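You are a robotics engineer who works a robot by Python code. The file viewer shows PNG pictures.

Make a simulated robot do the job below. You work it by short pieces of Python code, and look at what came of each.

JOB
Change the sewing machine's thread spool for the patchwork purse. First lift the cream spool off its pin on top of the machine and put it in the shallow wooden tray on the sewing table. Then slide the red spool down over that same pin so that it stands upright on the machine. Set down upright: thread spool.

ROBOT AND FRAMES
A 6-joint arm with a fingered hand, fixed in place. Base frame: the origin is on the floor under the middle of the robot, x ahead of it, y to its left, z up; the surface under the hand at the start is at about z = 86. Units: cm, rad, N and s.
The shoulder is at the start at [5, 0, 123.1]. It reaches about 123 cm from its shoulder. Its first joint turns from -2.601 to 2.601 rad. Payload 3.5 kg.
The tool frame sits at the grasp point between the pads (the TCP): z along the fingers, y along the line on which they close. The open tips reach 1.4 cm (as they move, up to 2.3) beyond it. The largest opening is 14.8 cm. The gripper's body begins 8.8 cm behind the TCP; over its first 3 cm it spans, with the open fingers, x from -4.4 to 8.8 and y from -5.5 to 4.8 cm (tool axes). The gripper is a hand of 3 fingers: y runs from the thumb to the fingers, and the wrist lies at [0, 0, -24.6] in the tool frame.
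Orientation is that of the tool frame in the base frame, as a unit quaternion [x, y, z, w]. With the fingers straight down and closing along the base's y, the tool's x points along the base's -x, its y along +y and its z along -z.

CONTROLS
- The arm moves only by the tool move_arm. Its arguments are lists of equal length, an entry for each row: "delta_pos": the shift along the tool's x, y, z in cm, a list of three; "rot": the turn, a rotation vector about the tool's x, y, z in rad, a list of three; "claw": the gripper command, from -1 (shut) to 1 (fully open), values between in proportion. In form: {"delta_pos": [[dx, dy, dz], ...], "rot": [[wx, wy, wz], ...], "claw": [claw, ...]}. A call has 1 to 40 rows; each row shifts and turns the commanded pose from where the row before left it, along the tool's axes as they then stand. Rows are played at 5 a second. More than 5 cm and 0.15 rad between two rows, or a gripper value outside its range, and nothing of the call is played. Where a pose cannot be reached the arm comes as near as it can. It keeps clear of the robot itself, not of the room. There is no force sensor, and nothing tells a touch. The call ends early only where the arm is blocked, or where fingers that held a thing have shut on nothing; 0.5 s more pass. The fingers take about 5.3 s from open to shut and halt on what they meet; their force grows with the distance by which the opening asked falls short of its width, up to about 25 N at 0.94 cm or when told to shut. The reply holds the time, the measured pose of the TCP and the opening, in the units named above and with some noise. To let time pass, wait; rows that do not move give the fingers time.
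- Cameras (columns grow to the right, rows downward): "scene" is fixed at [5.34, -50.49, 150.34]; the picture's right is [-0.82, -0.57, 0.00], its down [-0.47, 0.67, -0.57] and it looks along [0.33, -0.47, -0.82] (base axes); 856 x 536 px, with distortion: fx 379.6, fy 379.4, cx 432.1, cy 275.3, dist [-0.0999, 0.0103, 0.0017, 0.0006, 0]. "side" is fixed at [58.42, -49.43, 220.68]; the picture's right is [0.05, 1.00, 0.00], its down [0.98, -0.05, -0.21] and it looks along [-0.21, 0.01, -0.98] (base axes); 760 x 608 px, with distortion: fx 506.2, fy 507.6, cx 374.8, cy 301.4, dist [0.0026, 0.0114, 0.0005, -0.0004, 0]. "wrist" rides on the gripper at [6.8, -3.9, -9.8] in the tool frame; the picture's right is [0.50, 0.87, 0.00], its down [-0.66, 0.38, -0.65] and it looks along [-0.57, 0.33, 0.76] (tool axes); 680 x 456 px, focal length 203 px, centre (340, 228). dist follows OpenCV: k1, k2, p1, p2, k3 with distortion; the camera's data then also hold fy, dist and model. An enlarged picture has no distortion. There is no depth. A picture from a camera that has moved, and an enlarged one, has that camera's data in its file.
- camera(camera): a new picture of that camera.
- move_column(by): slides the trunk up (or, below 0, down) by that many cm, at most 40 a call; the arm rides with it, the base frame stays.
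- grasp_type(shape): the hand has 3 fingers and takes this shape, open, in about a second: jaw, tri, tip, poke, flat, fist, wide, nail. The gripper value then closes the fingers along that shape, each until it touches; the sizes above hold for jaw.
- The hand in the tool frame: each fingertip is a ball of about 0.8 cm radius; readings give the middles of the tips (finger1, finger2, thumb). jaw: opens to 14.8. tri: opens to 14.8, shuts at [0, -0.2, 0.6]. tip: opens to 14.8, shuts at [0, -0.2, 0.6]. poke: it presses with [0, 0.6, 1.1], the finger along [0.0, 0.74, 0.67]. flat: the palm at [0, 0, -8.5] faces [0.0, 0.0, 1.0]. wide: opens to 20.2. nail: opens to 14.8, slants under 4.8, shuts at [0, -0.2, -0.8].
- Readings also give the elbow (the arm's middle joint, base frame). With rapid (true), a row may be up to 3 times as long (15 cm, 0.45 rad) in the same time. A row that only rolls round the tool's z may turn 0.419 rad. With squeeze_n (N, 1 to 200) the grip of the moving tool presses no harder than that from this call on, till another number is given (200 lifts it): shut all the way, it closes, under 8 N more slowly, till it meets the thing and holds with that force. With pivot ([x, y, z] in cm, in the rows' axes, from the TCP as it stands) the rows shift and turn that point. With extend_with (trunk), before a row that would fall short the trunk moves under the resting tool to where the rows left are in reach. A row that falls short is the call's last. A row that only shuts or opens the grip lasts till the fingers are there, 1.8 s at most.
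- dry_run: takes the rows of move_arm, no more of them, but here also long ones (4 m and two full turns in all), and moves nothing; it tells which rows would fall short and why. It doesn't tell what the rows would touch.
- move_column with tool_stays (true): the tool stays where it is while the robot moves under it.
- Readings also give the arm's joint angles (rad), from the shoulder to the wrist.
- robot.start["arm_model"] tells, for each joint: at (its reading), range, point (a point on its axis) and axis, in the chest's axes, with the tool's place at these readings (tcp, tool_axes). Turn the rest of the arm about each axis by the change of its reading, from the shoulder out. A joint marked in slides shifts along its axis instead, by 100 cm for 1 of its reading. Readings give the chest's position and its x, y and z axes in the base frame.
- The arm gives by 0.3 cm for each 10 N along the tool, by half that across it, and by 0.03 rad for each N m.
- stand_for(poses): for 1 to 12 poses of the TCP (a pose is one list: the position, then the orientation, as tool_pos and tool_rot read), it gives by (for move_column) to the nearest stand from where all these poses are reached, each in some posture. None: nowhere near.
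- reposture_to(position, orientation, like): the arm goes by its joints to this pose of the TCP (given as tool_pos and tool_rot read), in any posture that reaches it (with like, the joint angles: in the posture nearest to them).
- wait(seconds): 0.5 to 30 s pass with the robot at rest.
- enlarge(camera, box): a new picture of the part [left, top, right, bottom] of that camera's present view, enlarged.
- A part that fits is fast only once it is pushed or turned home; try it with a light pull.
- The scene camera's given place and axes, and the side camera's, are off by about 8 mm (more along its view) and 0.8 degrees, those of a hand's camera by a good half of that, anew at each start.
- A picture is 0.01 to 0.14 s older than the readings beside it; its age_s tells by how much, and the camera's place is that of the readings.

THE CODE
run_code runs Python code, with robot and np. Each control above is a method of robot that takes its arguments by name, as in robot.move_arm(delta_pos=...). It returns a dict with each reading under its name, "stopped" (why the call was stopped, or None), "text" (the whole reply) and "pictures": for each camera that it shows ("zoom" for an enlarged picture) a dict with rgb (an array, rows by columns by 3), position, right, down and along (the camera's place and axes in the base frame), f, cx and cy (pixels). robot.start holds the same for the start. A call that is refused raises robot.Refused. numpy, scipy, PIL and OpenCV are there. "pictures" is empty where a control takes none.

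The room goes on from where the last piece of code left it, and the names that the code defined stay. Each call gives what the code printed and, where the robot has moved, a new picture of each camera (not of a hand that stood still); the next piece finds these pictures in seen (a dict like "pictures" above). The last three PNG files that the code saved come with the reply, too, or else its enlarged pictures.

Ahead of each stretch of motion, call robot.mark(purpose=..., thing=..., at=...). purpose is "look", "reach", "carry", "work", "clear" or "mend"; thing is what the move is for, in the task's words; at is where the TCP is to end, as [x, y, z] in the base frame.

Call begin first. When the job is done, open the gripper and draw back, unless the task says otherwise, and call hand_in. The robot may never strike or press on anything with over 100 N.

Request:
begin()

```text
The code runs in /workdir/runs/start0.
clock: 0.0
tool_pos: [88.19, 3.95, 98.5]
tool_rot: [0.0, 1.0, 0.0, 0.0]
width: 14.78
shape: jaw
fingertips: [[7.06, 4.1, 0.63], [-7.1, 4.12, 0.64], [0.03, -8.14, 0.53]]
joint angles: [-0.045, 0.0, 0.176, 0.218, 0.0, -1.571, -1.525]
elbow: [78.17, 3.32, 123.04]
trunk travel left (down, up): [-74.6, 22.4]
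chest position: [0.04, 0.1, 123.07]
chest axes: [[1.0, 0.0, 0.0], [0.0, 1.0, -0.0001], [0.0, 0.0001, 1.0]]
at 0 s; pictures: scene, wrist, side
```

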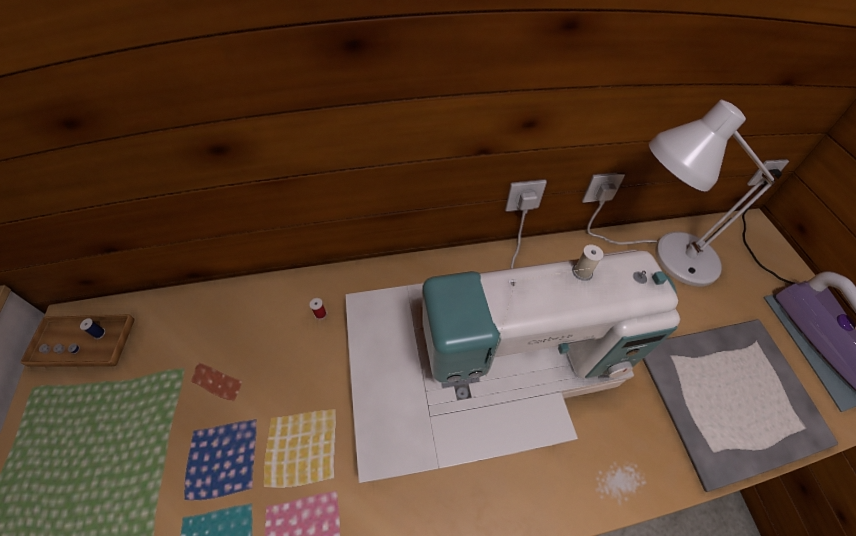

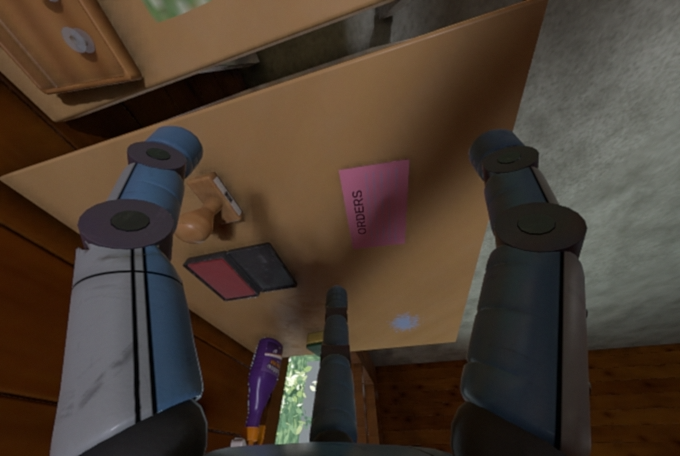

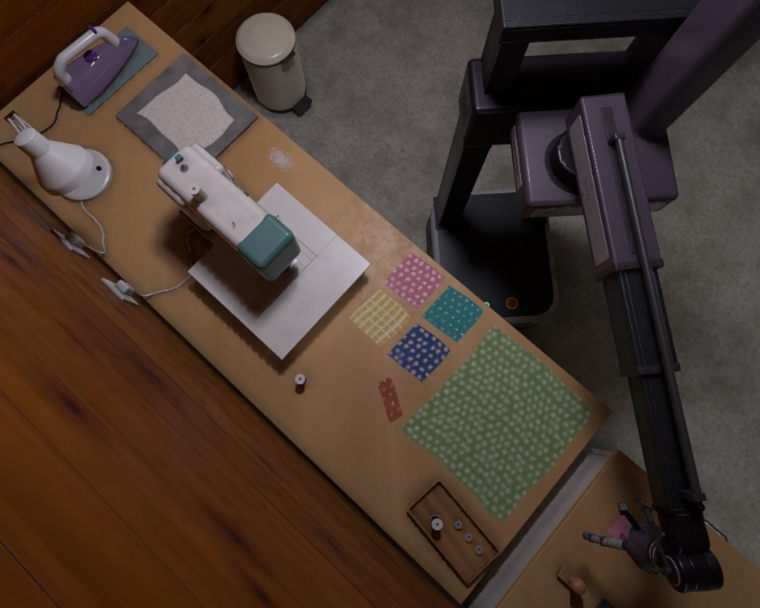

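```python
import json
print({k:v for k,v in robot.start.items() if k not in ('pictures',)})
for k,p in robot.start['pictures'].items():
    print(k,{a:(b if a!='rgb' else b.shape) for a,b in p.items()})
from PIL import Image
def save(r,name):
    p=r['pictures']; p=p[list(p)[0]]
    Image.fromarray(p['rgb']).save(name); return p
z1=save(robot.enlarge(camera='scene',box=[550,225,640,295]),'z1.png')
z2=save(robot.enlarge(camera='scene',box=[275,275,365,345]),'z2.png')
z3=save(robot.enlarge(camera='scene',box=[10,290,150,385]),'z3.png')
for p in (z1,z2,z3): print({a:(b if a!='rgb' else b.shape) for a,b in p.items()})
```

```text
{'stopped': None, 'text': 'clock: 0.0\ntool_pos: [88.19, 3.95, 98.5]\ntool_rot: [0.0, 1.0, 0.0, 0.0]\nwidth: 14.78\nshape: jaw\nfingertips: [[7.06, 4.1, 0.63], [-7.1, 4.12, 0.64], [0.03, -8.14, 0.53]]\njoint angles: [-0.045, 0.0, 0.176, 0.218, 0.0, -1.571, -1.525]\nelbow: [78.17, 3.32, 123.04]\ntrunk travel left (down, up): [-74.6, 22.4]\nchest position: [0.04, 0.1, 123.07]\nchest axes: [[1.0, 0.0, 0.0], [0.0, 1.0, -0.0001], [0.0, 0.0001, 1.0]]', 'clock': 0.0, 'tool_pos': [88.19, 3.95, 98.5], 'tool_rot': [0.0, 1.0, 0.0, 0.0], 'width': 14.78, 'shape': 'jaw', 'fingertips': [[7.06, 4.1, 0.63], [-7.1, 4.12, 0.64], [0.03, -8.14, 0.53]], 'joint angles': [-0.045, 0.0, 0.176, 0.218, 0.0, -1.571, -1.525], 'elbow': [78.17, 3.32, 123.04], 'trunk travel left (down, up)': [-74.6, 22.4], 'chest position': [0.04, 0.1, 123.07], 'chest axes': [[1.0, 0.0, 0.0], [0.0, 1.0, -0.0001], [0.0, 0.0001, 1.0]], 'arm_model': {'at': [-0.04625, 0.0, 0.1761, 0.21764, 0.0, -1.5708, -1.52455], 'range': [[-2.56563, 2.56563], [0.0, 0.0], [0.0, 0.27925], [0.0, 0.27925], [-2.86234, 2.86234], [-2.00713, 2.00713], [-3.00197, 3.00197]], 'point': [[5.0, -0.01, -10.99], [5.0, -0.01, 0.01],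 [54.55, 2.28, 0.01], [78.29, 3.38, 0.01], [78.29, 3.38, 0.01], [88.28, 3.84, 0.01], [88.28, 3.85, -6.49]], 'axis': [[0.0, 0.0001, -1.0], [0.0, 0.0, 0.0], [0.9989, 0.0462, 0.0], [0.9989, 0.0462, 0.0], [0.9989, 0.0462, 0.0], [0.0462, -0.9989, 0.0], [-0.0001, 0.0, -1.0]], 'slides': [False, False, True, True, False, False, False], 'tcp': [88.28, 3.85, -24.56], 'tool_axes': [[-1.0, 0.0, 0.0001], [0.0, 1.0, 0.0], [-0.0001, 0.0, -1.0]]}}
scene {'position': array([  5.34, -50.49, 150.34]), 'right': array([-0.8221, -0.5693,  0.    ]), 'down': array([-0.4664,  0.6735, -0.5734]), 'along': array([ 0.3265, -0.4714, -0.8192]), 'f': 379.6, 'cx': 432.1, 'cy': 275.3, 'fy': 379.4, 'dist': array([-0.0999,  0.0103,  0.0017,  0.0006,  0.    ]), 'model': 'radial', 'age_s': 0.064, 'rgb': (536, 856, 3)}
wrist {'position': array([8.152e+01, 2.000e-02, 1.082e+02]), 'right': array([-4.997e-01,  8.662e-01, -8.000e-04]), 'down': array([0.6546, 0.3782, 0.6546]), 'along': array([ 0.5673,  0.3266, -0.756 ]), 'f': 203.3, 'cx': 340.0, 'cy': 228.0, 'age_s': 0.016, 'rgb': (456, 680, 3)}
side {'position': array([ 58.42, -49.43, 220.68]), 'right': array([0.0544, 0.9985, 0.    ]), 'down': array([ 0.9767, -0.0533, -0.2077]), 'along': array([-0.2074,  0.0113, -0.9782]), 'f': 506.2, 'cx': 374.8, 'cy': 301.4, 'fy': 507.6, 'dist': array([ 0.0026,  0.0114,  0.0005, -0.0004,  0.    ]), 'model': 'radial', 'age_s': 0.054, 'rgb': (608, 760, 3)}
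{'position': array([  5.34, -50.49, 150.34]), 'right': array([-0.8221, -0.5693,  0.    ]), 'down': array([-0.4664,  0.6735, -0.5734]), 'along': array([ 0.3265, -0.4714, -0.8192]), 'f': 2818.3, 'cx': -811.2, 'cy': 387.4, 'age_s': 0.064, 'rgb': (537, 856, 3)}
{'position': array([  5.34, -50.49, 150.34]), 'right': array([-0.8221, -0.5693,  0.    ]), 'down': array([-0.4664,  0.6735, -0.5734]), 'along': array([ 0.3265, -0.4714, -0.8192]), 'f': 2847.4, 'cx': 1282.3, 'cy': 3.1, 'age_s': 0.064, 'rgb': (537, 856, 3)}
{'position': array([  5.34, -50.49, 150.34]), 'right': array([-0.8221, -0.5693,  0.    ]), 'down': array([-0.4664,  0.6735, -0.5734]), 'along': array([ 0.3265, -0.4714, -0.8192]), 'f': 1658.7, 'cx': 2166.6, 'cy': -43.5, 'age_s': 0.064, 'rgb': (537, 856, 3)}
at 0 s; pictures: z1.png, z2.png, z3.png
```

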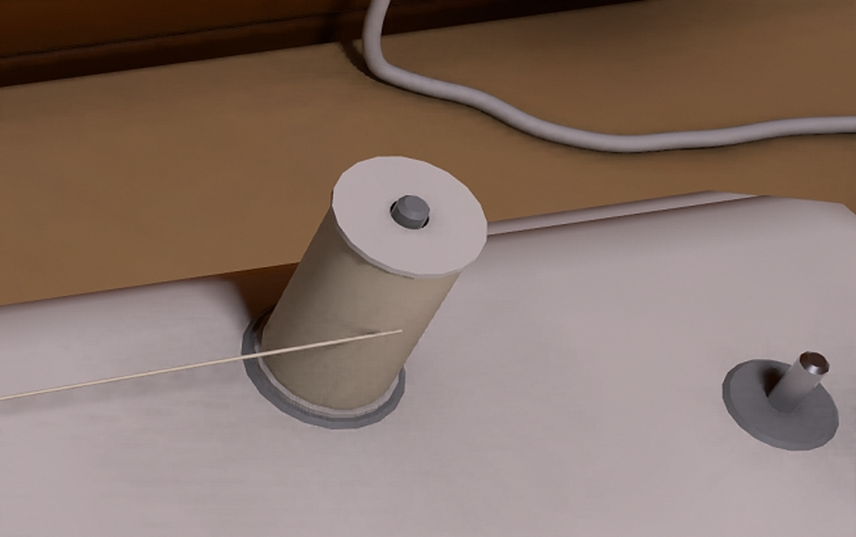

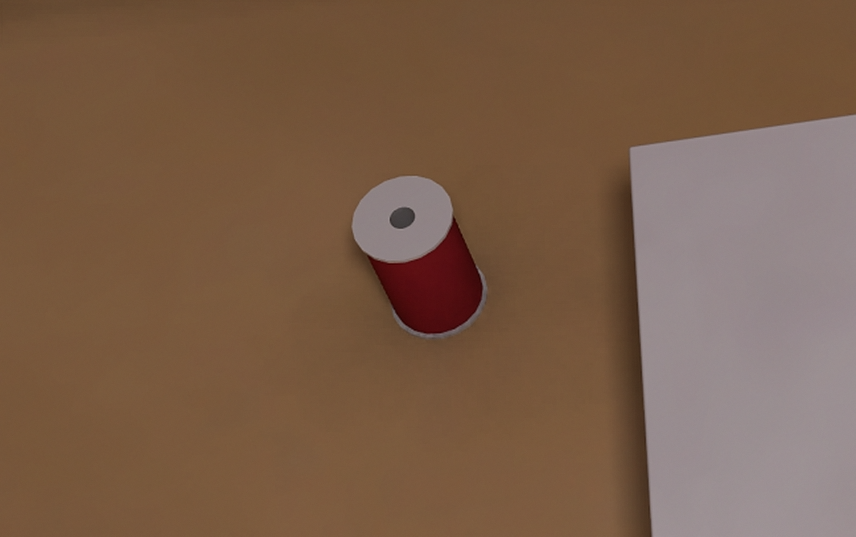

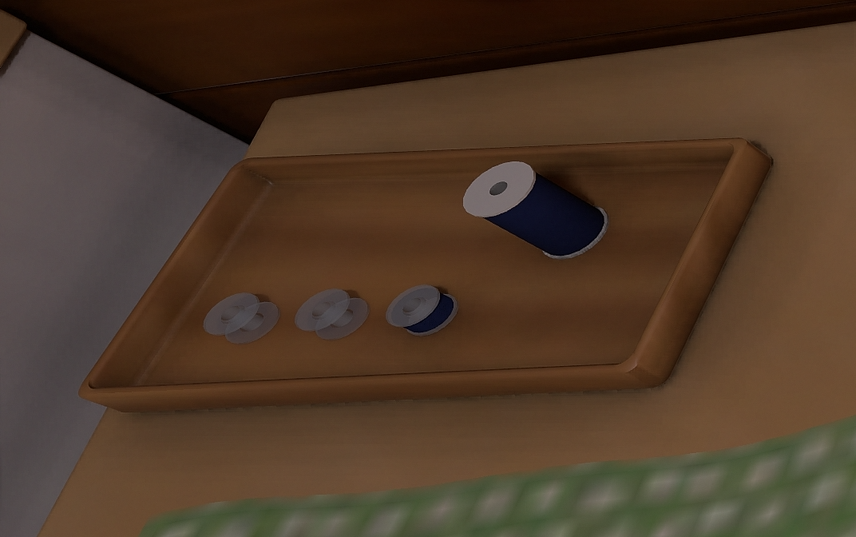

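```python
s1=save(robot.enlarge(camera='side',box=[160,160,240,224]),'s1.png')
s2=save(robot.enlarge(camera='side',box=[260,345,340,409]),'s2.png')
s3=save(robot.enlarge(camera='side',box=[385,475,530,600]),'s3.png')
for p in (s1,s2,s3): print({a:(b if a!='rgb' else b.shape) for a,b in p.items()})
```

```text
{'position': array([ 58.42, -49.43, 220.68]), 'right': array([0.0544, 0.9985, 0.    ]), 'down': array([ 0.9767, -0.0533, -0.2077]), 'along': array([-0.2074,  0.0113, -0.9782]), 'f': 4808.6, 'cx': 2038.6, 'cy': 1339.2, 'age_s': 0.054, 'rgb': (607, 760, 3)}
{'position': array([ 58.42, -49.43, 220.68]), 'right': array([0.0544, 0.9985, 0.    ]), 'down': array([ 0.9767, -0.0533, -0.2077]), 'along': array([-0.2074,  0.0113, -0.9782]), 'f': 4812.7, 'cx': 1090.8, 'cy': -413.0, 'age_s': 0.054, 'rgb': (607, 760, 3)}
{'position': array([ 58.42, -49.43, 220.68]), 'right': array([0.0544, 0.9985, 0.    ]), 'down': array([ 0.9767, -0.0533, -0.2077]), 'along': array([-0.2074,  0.0113, -0.9782]), 'f': 2477.9, 'cx': -24.6, 'cy': -846.3, 'age_s': 0.054, 'rgb': (607, 760, 3)}
at 0 s; pictures: s1.png, s2.png, s3.png
```

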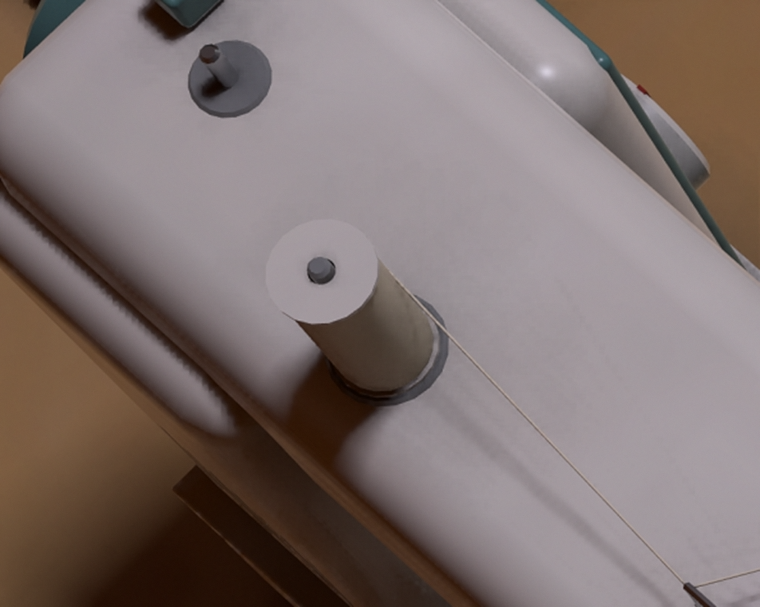

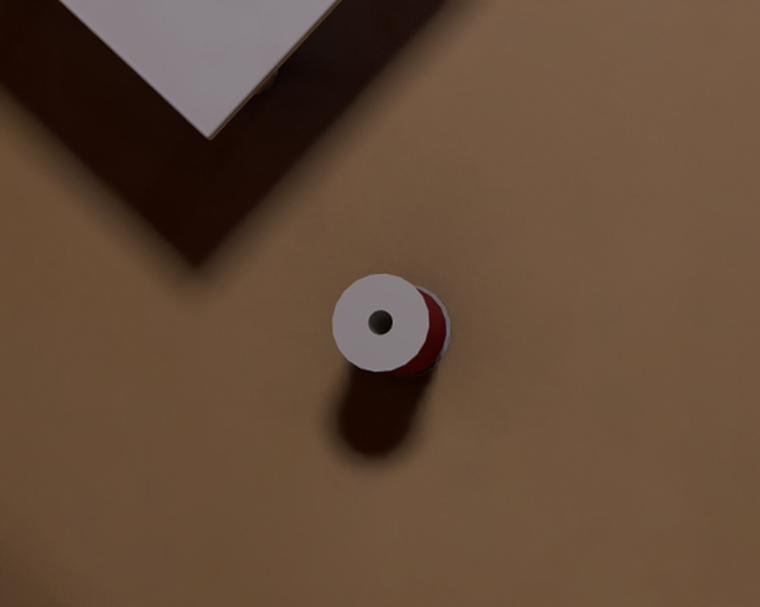

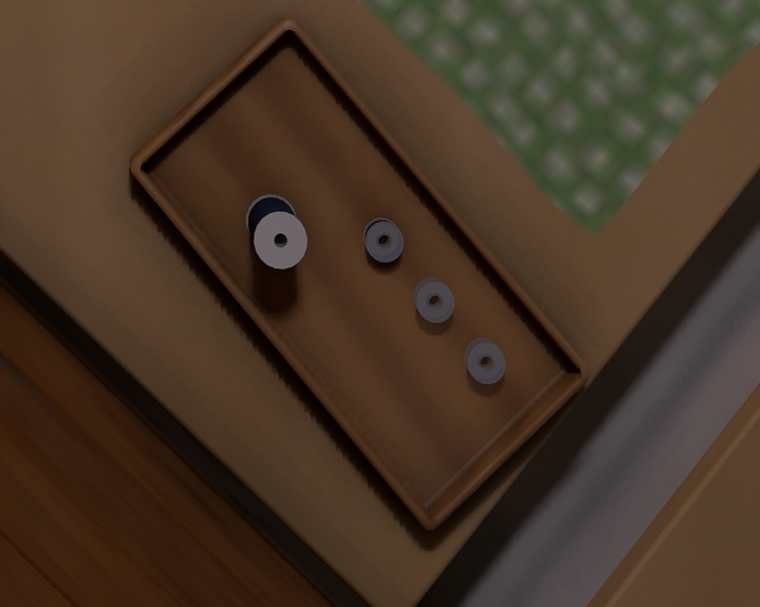

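```python
import cv2
from scipy.spatial.transform import Rotation as R
def ray(p,u,v):
    if 'dist' in p:
        K=np.array([[p['f'],0,p['cx']],[0,p.get('fy',p['f']),p['cy']],[0,0,1]])
        x,y=cv2.undistortPointsIter(np.array([[[u,v]]],float),K,np.array(p['dist']),None,None,(3,100,1e-9))[0,0]
    else:
        x,y=(u-p['cx'])/p['f'],(v-p['cy'])/p['f']
    d=x*np.array(p['right'])+y*np.array(p['down'])+np.array(p['along'])
    return np.array(p['position'],float),d/np.linalg.norm(d)
def tri(*rays):
    A=np.zeros((3,3));b=np.zeros(3)
    for o,d in rays:
        M=np.eye(3)-np.outer(d,d);A+=M;b+=M@o
    x=np.linalg.solve(A,b)
    return x,[float(np.linalg.norm(np.cross(x-o,d))) for o,d in rays]
def atz(r,z):
    o,d=r;return o+d*(z-o[2])/d[2]
def proj(p,X):
    X=np.array(X,float)-p['position']
    x,y,z=X@p['right'],X@p['down'],X@p['along']
    x,y=x/z,y/z
    if 'dist' in p:
        k1,k2,p1,p2,k3=p['dist'];r2=x*x+y*y;g=1+k1*r2+k2*r2*r2
        x,y=x*g+2*p1*x*y+p2*(r2+2*x*x),y*g+p1*(r2+2*y*y)+2*p2*x*y
    return np.array([p['cx']+p['f']*x,p['cy']+p.get('fy',p['f'])*y]).T
np.set_printoptions(precision=2,suppress=True)
S0=robot.start['pictures']['scene'];D0=robot.start['pictures']['side']
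pairs={'pin top':((z1,411,207),(s1,319,266)),
'cream top':((z1,409.5,215),(s1,322,271)),
'cream base disc':((z1,324,364),(s1,388,347)),
'winder top':((z1,814,362),(s1,209,53)),
'winder base':((z1,781,404),(s1,230,78)),
'red top':((z2,402,217),(s2,380,322)),
'ext corner':((z2,631,148),(s2,209,137)),
'blue top':((z3,498,188),(s3,280,240)),
'bob1':((z3,413,305),(s3,384,241)),
'bob2':((z3,322,310),(s3,434,301)),
'bob3':((z3,231,314),(s3,486,361)),
'trayA':((z3,748,143),(s3,135,166)),
'trayB':((z3,638,370),(s3,289,24)),
'trayC':((z3,85,392),(s3,584,376)),
'trayD':((z3,240,162),(s3,430,525)),
'tablecorner':((S0,762,208),(D0,0,113)),
'ext2':((S0,359,482),(D0,369,264)),
'ext3':((S0,577,438),(D0,278,183)),
'lamp top':((S0,730,108),(D0,24,138)),
}
for k,(a,b) in pairs.items():
    x,e=tri(ray(*a),ray(*b));print(k,x,np.array(e))
save(robot.enlarge(camera='scene',box=[410,220,700,420]),'z4.png')
save(robot.enlarge(camera='side',box=[0,80,330,340]),'s4.png');
```

```text
pin top [  5.51 -89.15 110.34] [0.26 0.26]
cream top [  5.48 -89.19 110.06] [0.29 0.29]
cream base disc [  5.49 -89.12 105.46] [0.29 0.29]
winder top [ -2.13 -93.26 106.93] [0.22 0.22]
winder base [ -2.13 -93.23 105.55] [0.23 0.23]
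red top [ 49.18 -69.75  81.11] [0.38 0.38]
ext corner [ 43.86 -74.11  83.85] [0.42 0.42]
blue top [ 87.93 -35.38  82.1 ] [0.29 0.29]
bob1 [ 89.01 -29.46  78.7 ] [0.29 0.29]
bob2 [ 92.13 -27.03  78.75] [0.24 0.24]
bob3 [ 95.21 -24.59  78.86] [0.26 0.26]
trayA [ 84.49 -42.67  78.76] [0.43 0.43]
trayB [ 77.76 -33.63  78.34] [0.31 0.31]
trayC [ 96.16 -19.44  79.07] [0.18 0.18]
trayD [102.78 -28.42  79.44] [0.3 0.3]
tablecorner [ -27.52 -150.16   89.97] [1.81 1.81]
ext2 [ 18.62 -49.08  83.79] [0.19 0.19]
ext3 [ -6.71 -74.13  85.45] [0.46 0.46]
lamp top [  -3.18 -122.19  120.18] [0.09 0.09]
at 0 s; pictures: z4.png, s4.png
```

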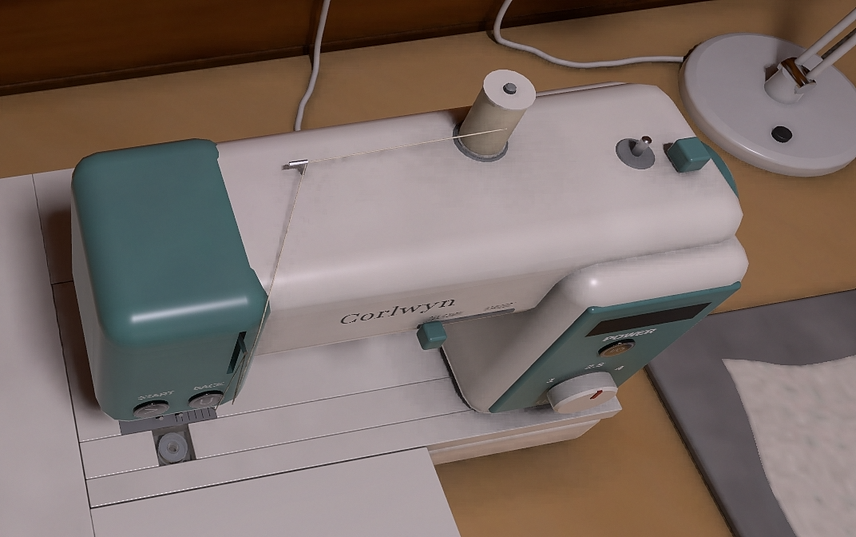

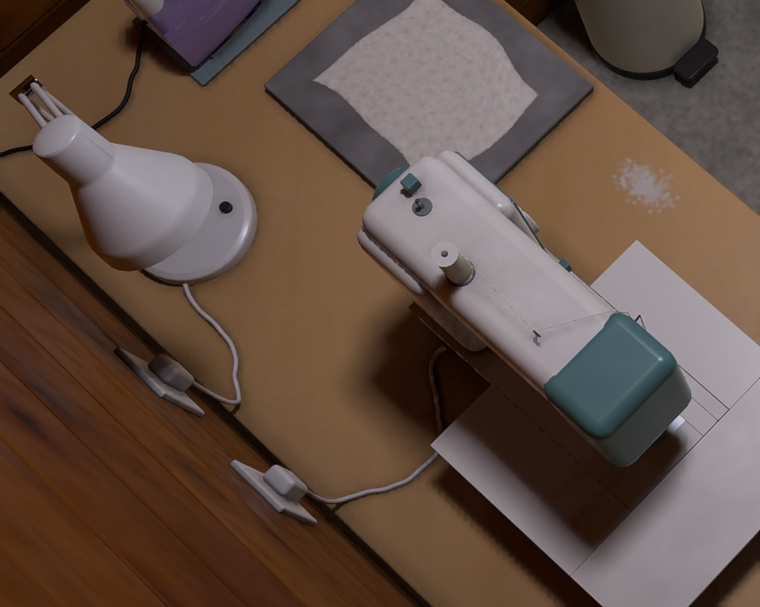

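```python
for uv in [(0,163),(200,347),(300,444),(462,602),(610,410)]:
    print('table edge',uv,atz(ray(D0,*uv),76.5))
for k,(a,b) in {'socket1':((S0,529,201),(D0,123,289)),'socket2':((S0,608,193),(D0,75,241)),}.items():
    print(k,tri(ray(*a),ray(*b)))
Rd=R.from_quat([0,1,0,0])
def Ry(deg): return R.from_euler('z',deg,degrees=True)*Rd
cmd={'p':np.array([88.28,3.9,98.5]),'R':Rd,'c':1.0}
def rows_from(poses,p0,R0):
    dp=[];dr=[]
    for p,Rr in poses:
        dp.append(R0.inv().apply(np.array(p)-p0).tolist());dr.append((R0.inv()*Rr).as_rotvec().tolist())
        p0=np.array(p,float);R0=Rr
    return dp,dr
p0=np.array(robot.start['tool_pos'])
for dz in (2,4,8,20):
    n=max(1,int(dz/2))
    dp,dr=rows_from([(p0+[0,0,dz*(i+1)/n],Rd) for i in range(n)],p0,Rd)
    print(dz,robot.dry_run(delta_pos=dp,rot=dr,claw=[1]*n)['text'])
print(robot.stand_for(poses=[[5.5,-89,z]+Ry(-53).as_quat().tolist() for z in (108,118)])['text'])
print(robot.stand_for(poses=[[5.5,-89,z]+Ry(-53).as_quat().tolist() for z in (108,114)])['text'])
save(robot.enlarge(camera='side',box=[570,480,740,608]),'s5.png');
w0=save(robot.enlarge(camera='wrist',box=[0,0,240,160]),'w0.png');
```

```text
table edge (0, 163) [ -21.72 -160.28   76.5 ]
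table edge (200, 347) [ 38.38 -98.31  76.5 ]
table edge (300, 444) [ 66.58 -70.44  76.5 ]
table edge (462, 602) [107.98 -29.59  76.5 ]
table edge (610, 410) [62.14 15.9  76.5 ]
socket1 (array([  23.33, -114.84,   89.56]), [0.363898687978669, 0.3638986879786759])
socket2 (array([   9.12, -128.4 ,   89.63]), [0.46972475376456024, 0.4697247537645665])
2 would fall short: row 1 (row 1: the arm can't take that pose from this posture; short by 2.0 cm and 0.0 rad; no clear posture reaches the last pose from here; with extend_with the robot looks for a place from which the rows are in reach)
fingertips at the last pose, as now bent (base frame): [[81.2, 8.0, 99.9], [95.4, 8.0, 99.9], [88.3, -4.3, 99.9]]
4 would fall short: row 1, 2 (row 1: the arm can't take that pose from this posture; short by 2.0 cm and 0.0 rad; no clear posture reaches the last pose from here; with extend_with the robot looks for a place from which the rows are in reach)
fingertips at the last pose, as now bent (base frame): [[81.2, 8.0, 101.9], [95.4, 8.0, 101.9], [88.3, -4.3, 101.9]]
8 would fall short: row 1, 2, 3, 4 (row 1: the arm can't take that pose from this posture; short by 2.0 cm and 0.0 rad; no clear posture reaches the last pose from here; with extend_with the robot looks for a place from which the rows are in reach)
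fingertips at the last pose, as now bent (base frame): [[81.2, 8.0, 105.9], [95.4, 8.0, 105.9], [88.3, -4.3, 105.9]]
20 would fall short: row 1, 2, 3, 4, 5, 6, 7, 8, 9, 10 (row 1: the arm can't take that pose from this posture; short by 2.0 cm and 0.0 rad; the last pose is in reach with the trunk moved by 20.0 cm; with extend_with the robot looks for a place from which the rows are in reach)
fingertips at the last pose, as now bent (base frame): [[81.2, 8.0, 117.9], [95.4, 8.0, 117.9], [88.3, -4.3, 117.9]]
by: None
by: None
at 0 s; pictures: scene, wrist, side, s5.png, w0.png
```

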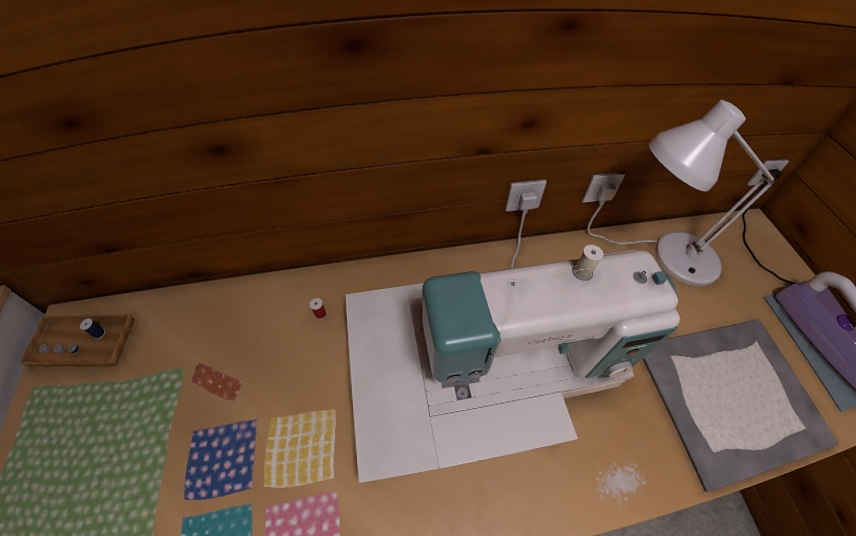

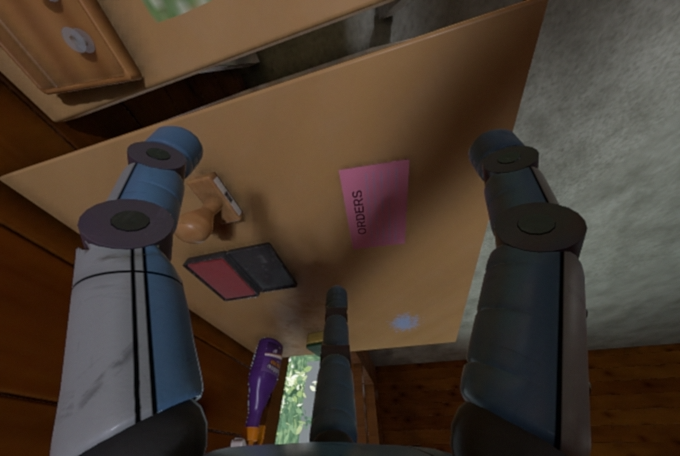

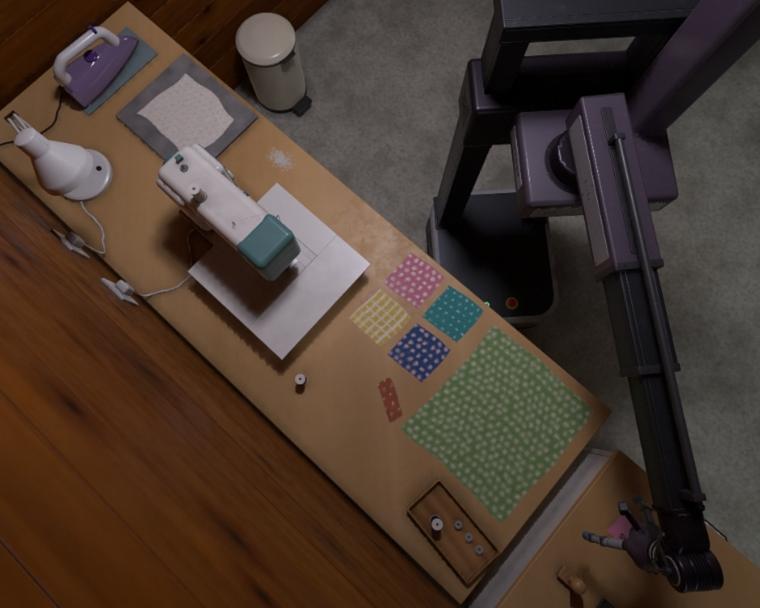

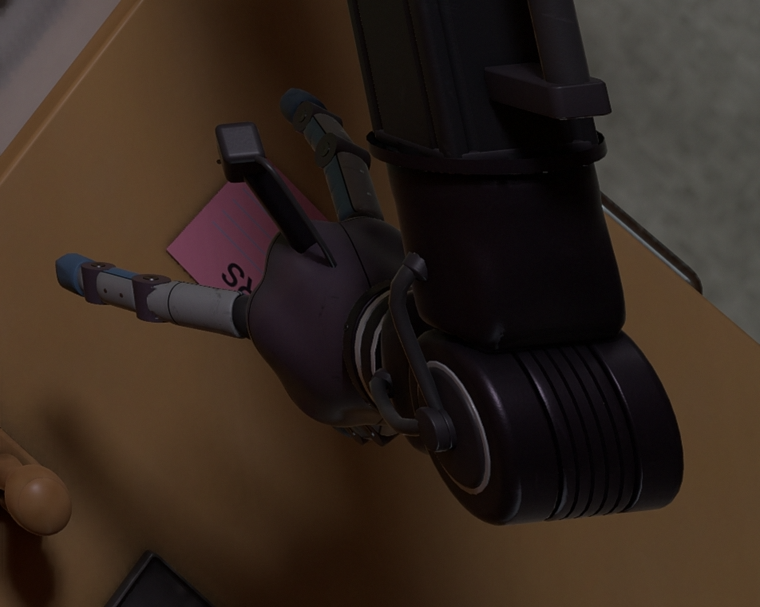

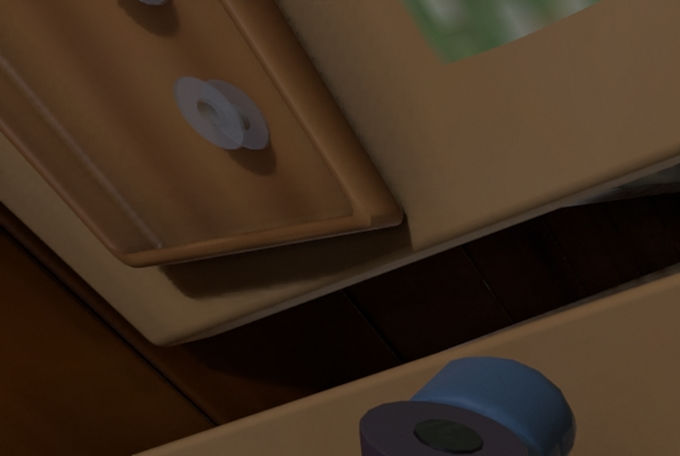

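```python
for i in range(4):
    r=robot.camera(camera='wrist');print(r['text'][:200].replace('\n',' | '), r['pictures']['wrist']['position'],r['pictures']['wrist']['right'].tolist())
def ease(n):
    # trapezoid-like profile
    t=(np.arange(n)+0.5)/n
    v=np.minimum(1,np.minimum(t,1-t)/0.2);v=np.sin(v*np.pi/2)
    return np.cumsum(v)/v.sum()
cmd={'p':np.array([88.28,3.85,98.5]),'yaw':0.0,'c':1.0}
def cw(w): return -1+2*w/14.8
def plan(xy,yaw=None,c=None,via=None,step=4.6,nmin=2):
    p0=cmd['p'];p1=np.array([xy[0],xy[1],p0[2]]);y0=cmd['yaw'];y1=y0 if yaw is None else yaw
    c0=cmd['c'];c1=c0 if c is None else c
    pm=(p0+p1)/2 if via is None else np.array([via[0],via[1],p0[2]])
    for n in range(nmin,41):
        s=ease(n)
        poses=[((1-a)**2*p0+2*a*(1-a)*pm+a*a*p1,Ry(y0+(y1-y0)*a)) for a in s]
        dp,dr=rows_from(poses,p0,Ry(y0))
        if np.linalg.norm(dp,axis=1).max()<step and np.linalg.norm(dr,axis=1).max()<0.12:break
    return dict(delta_pos=dp,rot=dr,claw=[float(np.clip(c0+(c1-c0)*a,-1,1)) for a in s]),dict(p=p1,yaw=y1,c=c1)
a,_=plan((11,-82.5),-53,cw(6))
print(len(a['claw']),robot.dry_run(**a)['text'])
```

```text
taken [ 81.52   0.02 108.2 ] [-0.4997, 0.8662, -0.0008]
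taken [ 81.52   0.02 108.2 ] [-0.4997, 0.8662, -0.0008]
taken [ 81.52   0.02 108.2 ] [-0.4997, 0.8662, -0.0008]
taken [ 81.52   0.02 108.2 ] [-0.4997, 0.8662, -0.0008]
30 every row is in reach
fingertips at the last pose, as now bent (base frame): [[9.9, -74.3, 97.9], [18.4, -85.6, 97.9], [4.3, -87.3, 97.9]]
at 0 s; pictures: scene, wrist, side
```

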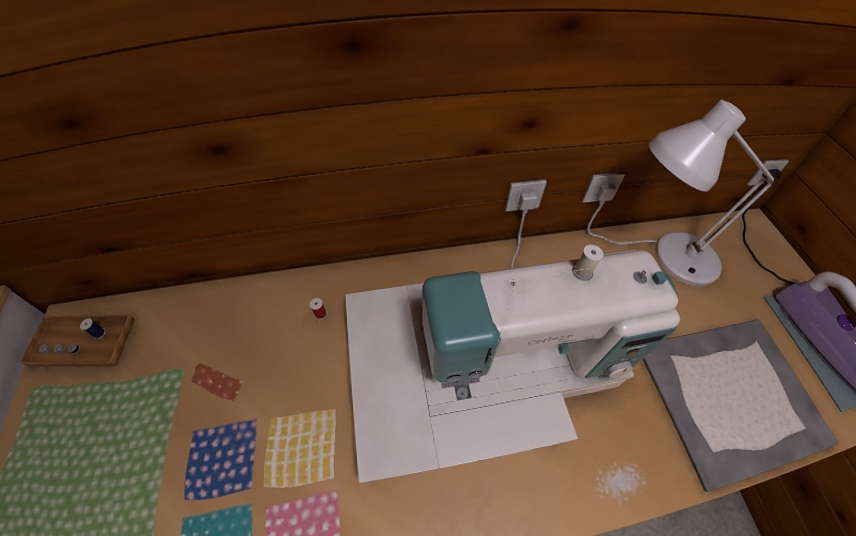

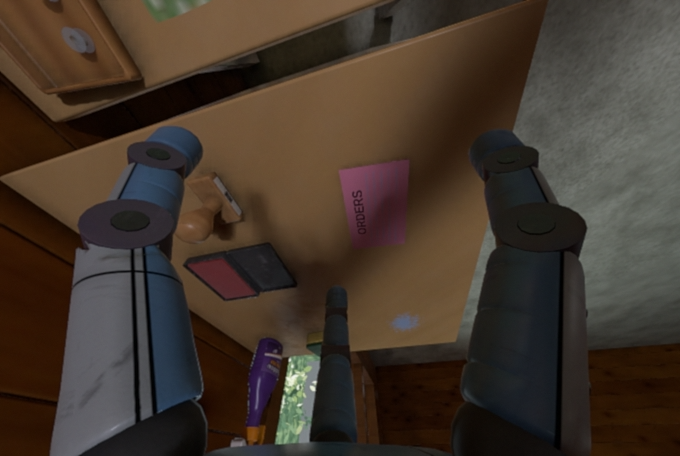

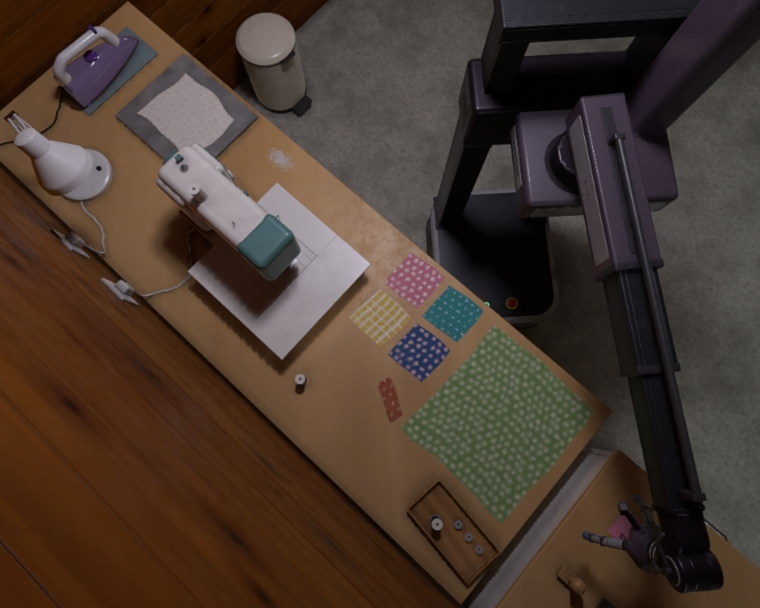

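```python
log=[]
def show(r):
    log.append((dict(cmd),{k:v for k,v in r.items() if k not in('pictures','text')}))
    print('stopped',r['stopped'],'| cmd',cmd['p'],'| pos',r['tool_pos'],r['tool_rot'],'w',r['width'],'tips',r['fingertips'],'q',r['joint angles'],'t',r['clock'])
def go(xy,yaw=None,c=None,via=None,step=4.6,nmin=2,**kw):
    a,n=plan(xy,yaw,c,via,step,nmin)
    r=robot.move_arm(**a,**kw);cmd.update(n);show(r);return r
def col(z):
    r=robot.move_column(by=float(z-cmd['p'][2]));cmd['p']=np.array([cmd['p'][0],cmd['p'][1],z]);show(r);return r
robot.mark(purpose='reach',thing='cream spool',at=[5.5,-89.1,109.0])
col(115.5)
r=go((10.8,-83.2),-53,cw(6))
WA=r['pictures']['wrist'] if 'wrist' in r['pictures'] else robot.camera(camera='wrist')['pictures']['wrist']
print(proj(WA,[5.5,-89.15,110.3]))
```

```text
stopped None | cmd [ 88.28   3.85 115.5 ] | pos [88.26, 3.83, 115.5] [0.0, 1.0, 0.0, 0.0] w 14.78 tips [[7.06, 4.1, 0.63], [-7.1, 4.12, 0.64], [0.03, -8.14, 0.53]] q [-0.047, 0.0, 0.176, 0.218, 0.0, -1.571, -1.524] t 2.4
stopped None | cmd [ 10.8 -83.2 115.5] | pos [10.57, -83.07, 115.57] [0.447, 0.895, 0.003, -0.001] w 5.99 tips [[3.33, 1.89, 0.67], [-3.33, 1.86, 0.66], [0.06, -3.76, 0.62]] q [1.503, 0.0, 0.182, 0.213, 0.002, -1.576, -2.15] t 8.9
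[235.   150.36]
at 9 s; pictures: scene, wrist, side
```

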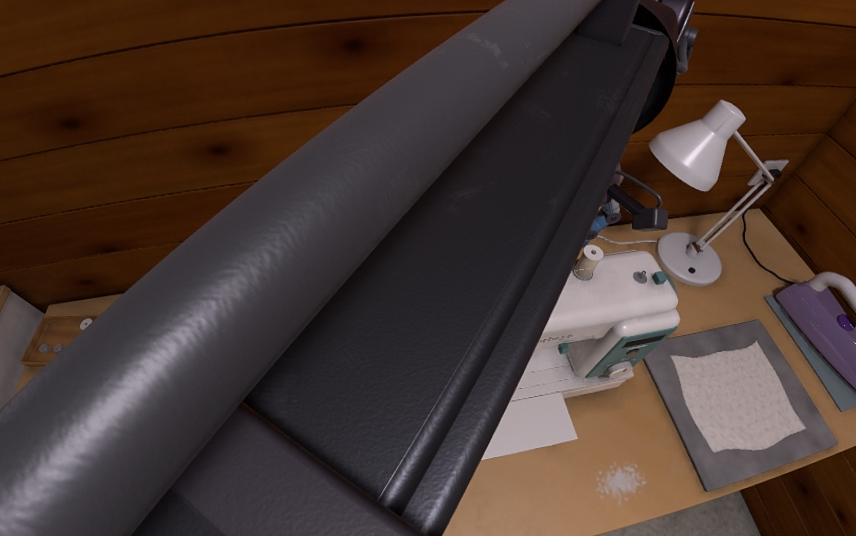

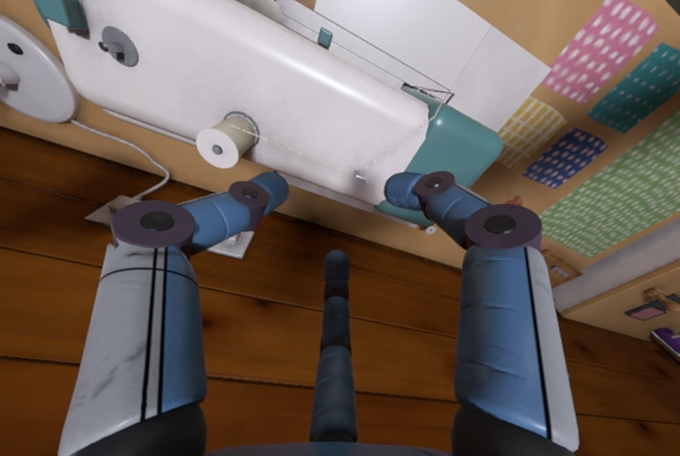

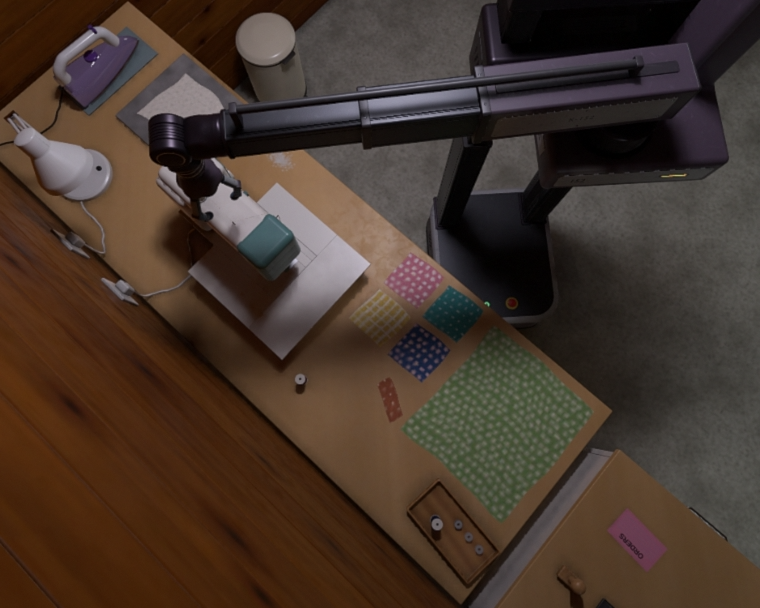

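```python
def zoom(cam,box,name):
    p=save(robot.enlarge(camera=cam,box=box),name);return p
wa1=zoom('wrist',[170,100,290,180],'wa1.png')
wa2=zoom('wrist',[60,10,180,90],'wa2.png')
sa=zoom('side',[150,140,270,236],'sa.png')
print(WA['position'],wa1['position'],wa1['right'],wa1['along'])
```

```text
[  3.47 -80.05 125.29] [  3.47 -80.05 125.29] [0.39 0.92 0.01] [ 0.6  -0.25 -0.76]
at 9 s; pictures: wa1.png, wa2.png, sa.png
```

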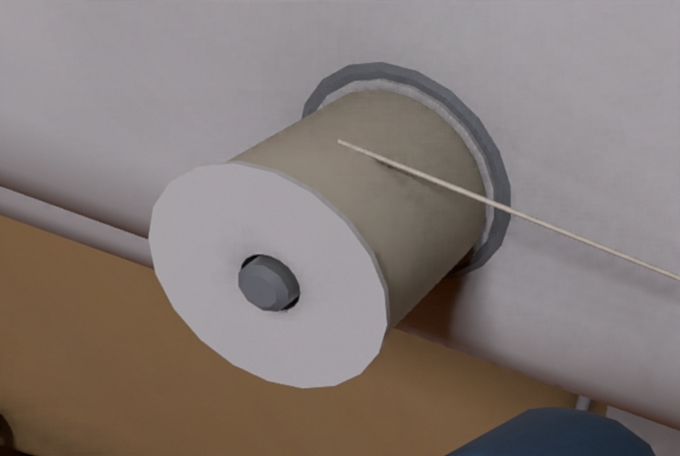

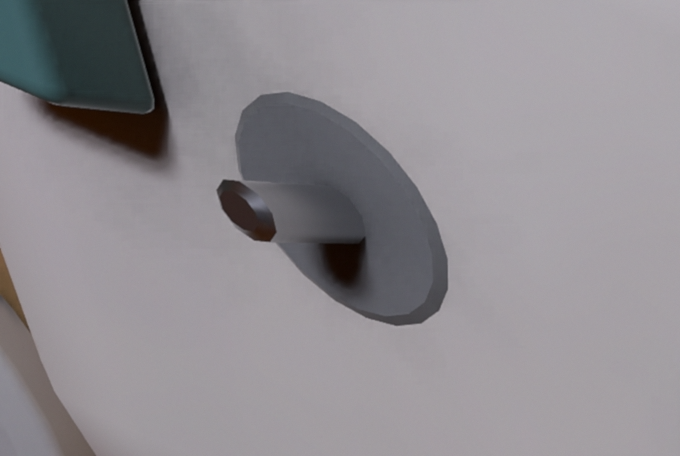

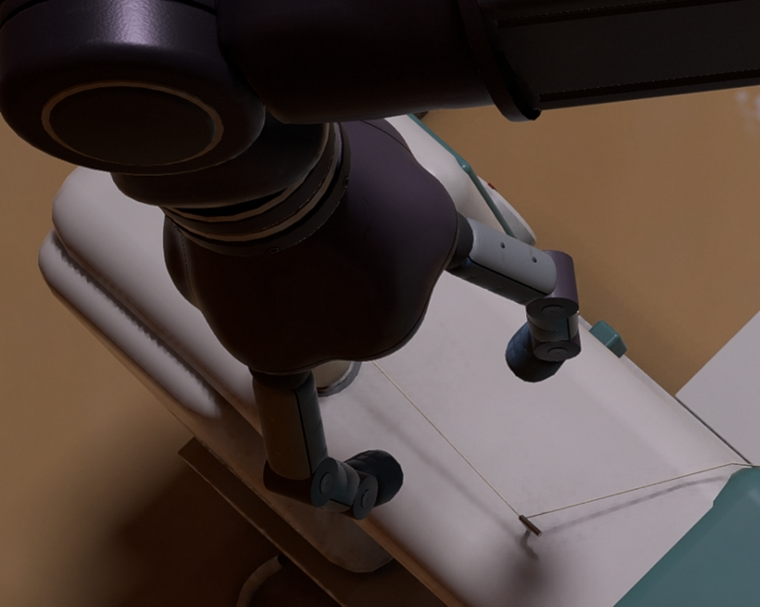

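```python
wa3=zoom('wrist',[230,150,450,296],'wa3.png')
wa4=zoom('wrist',[400,0,680,250],'wa4.png')
sb=zoom('side',[260,220,510,420],'sb.png')
rA=r
def toolpose(r): return np.array(r['tool_pos']),R.from_quat(r['tool_rot'])
tp,tR=toolpose(rA)
for t in rA['fingertips']:
    X=tp+tR.apply(t);print(proj(wa3,X),proj(sa,X), 0.8*wa3['f']/((X-wa3['position'])@wa3['along']))
print(tR.inv().apply(WA['position']-tp),tR.inv().apply([WA['right'],WA['down'],WA['along']]).tolist())
```

```text
[514.94 113.15] [503.62 348.82] 43.193894605410094
[334.76 322.38] [350.33 462.85] 32.65348278022506
[161.87 114.07] [333.96 290.08] 43.3417849341434
[ 6.72 -3.82 -9.71] [[0.5018782771340988, 0.8649404222835927, 0.0005107257474691357], [-0.6533928040733623, 0.37948010039526653, -0.6550354776568578], [-0.5667155972359331, 0.32833465714936605, 0.7556512719264942]]
at 9 s; pictures: wa3.png, wa4.png, sb.png
```

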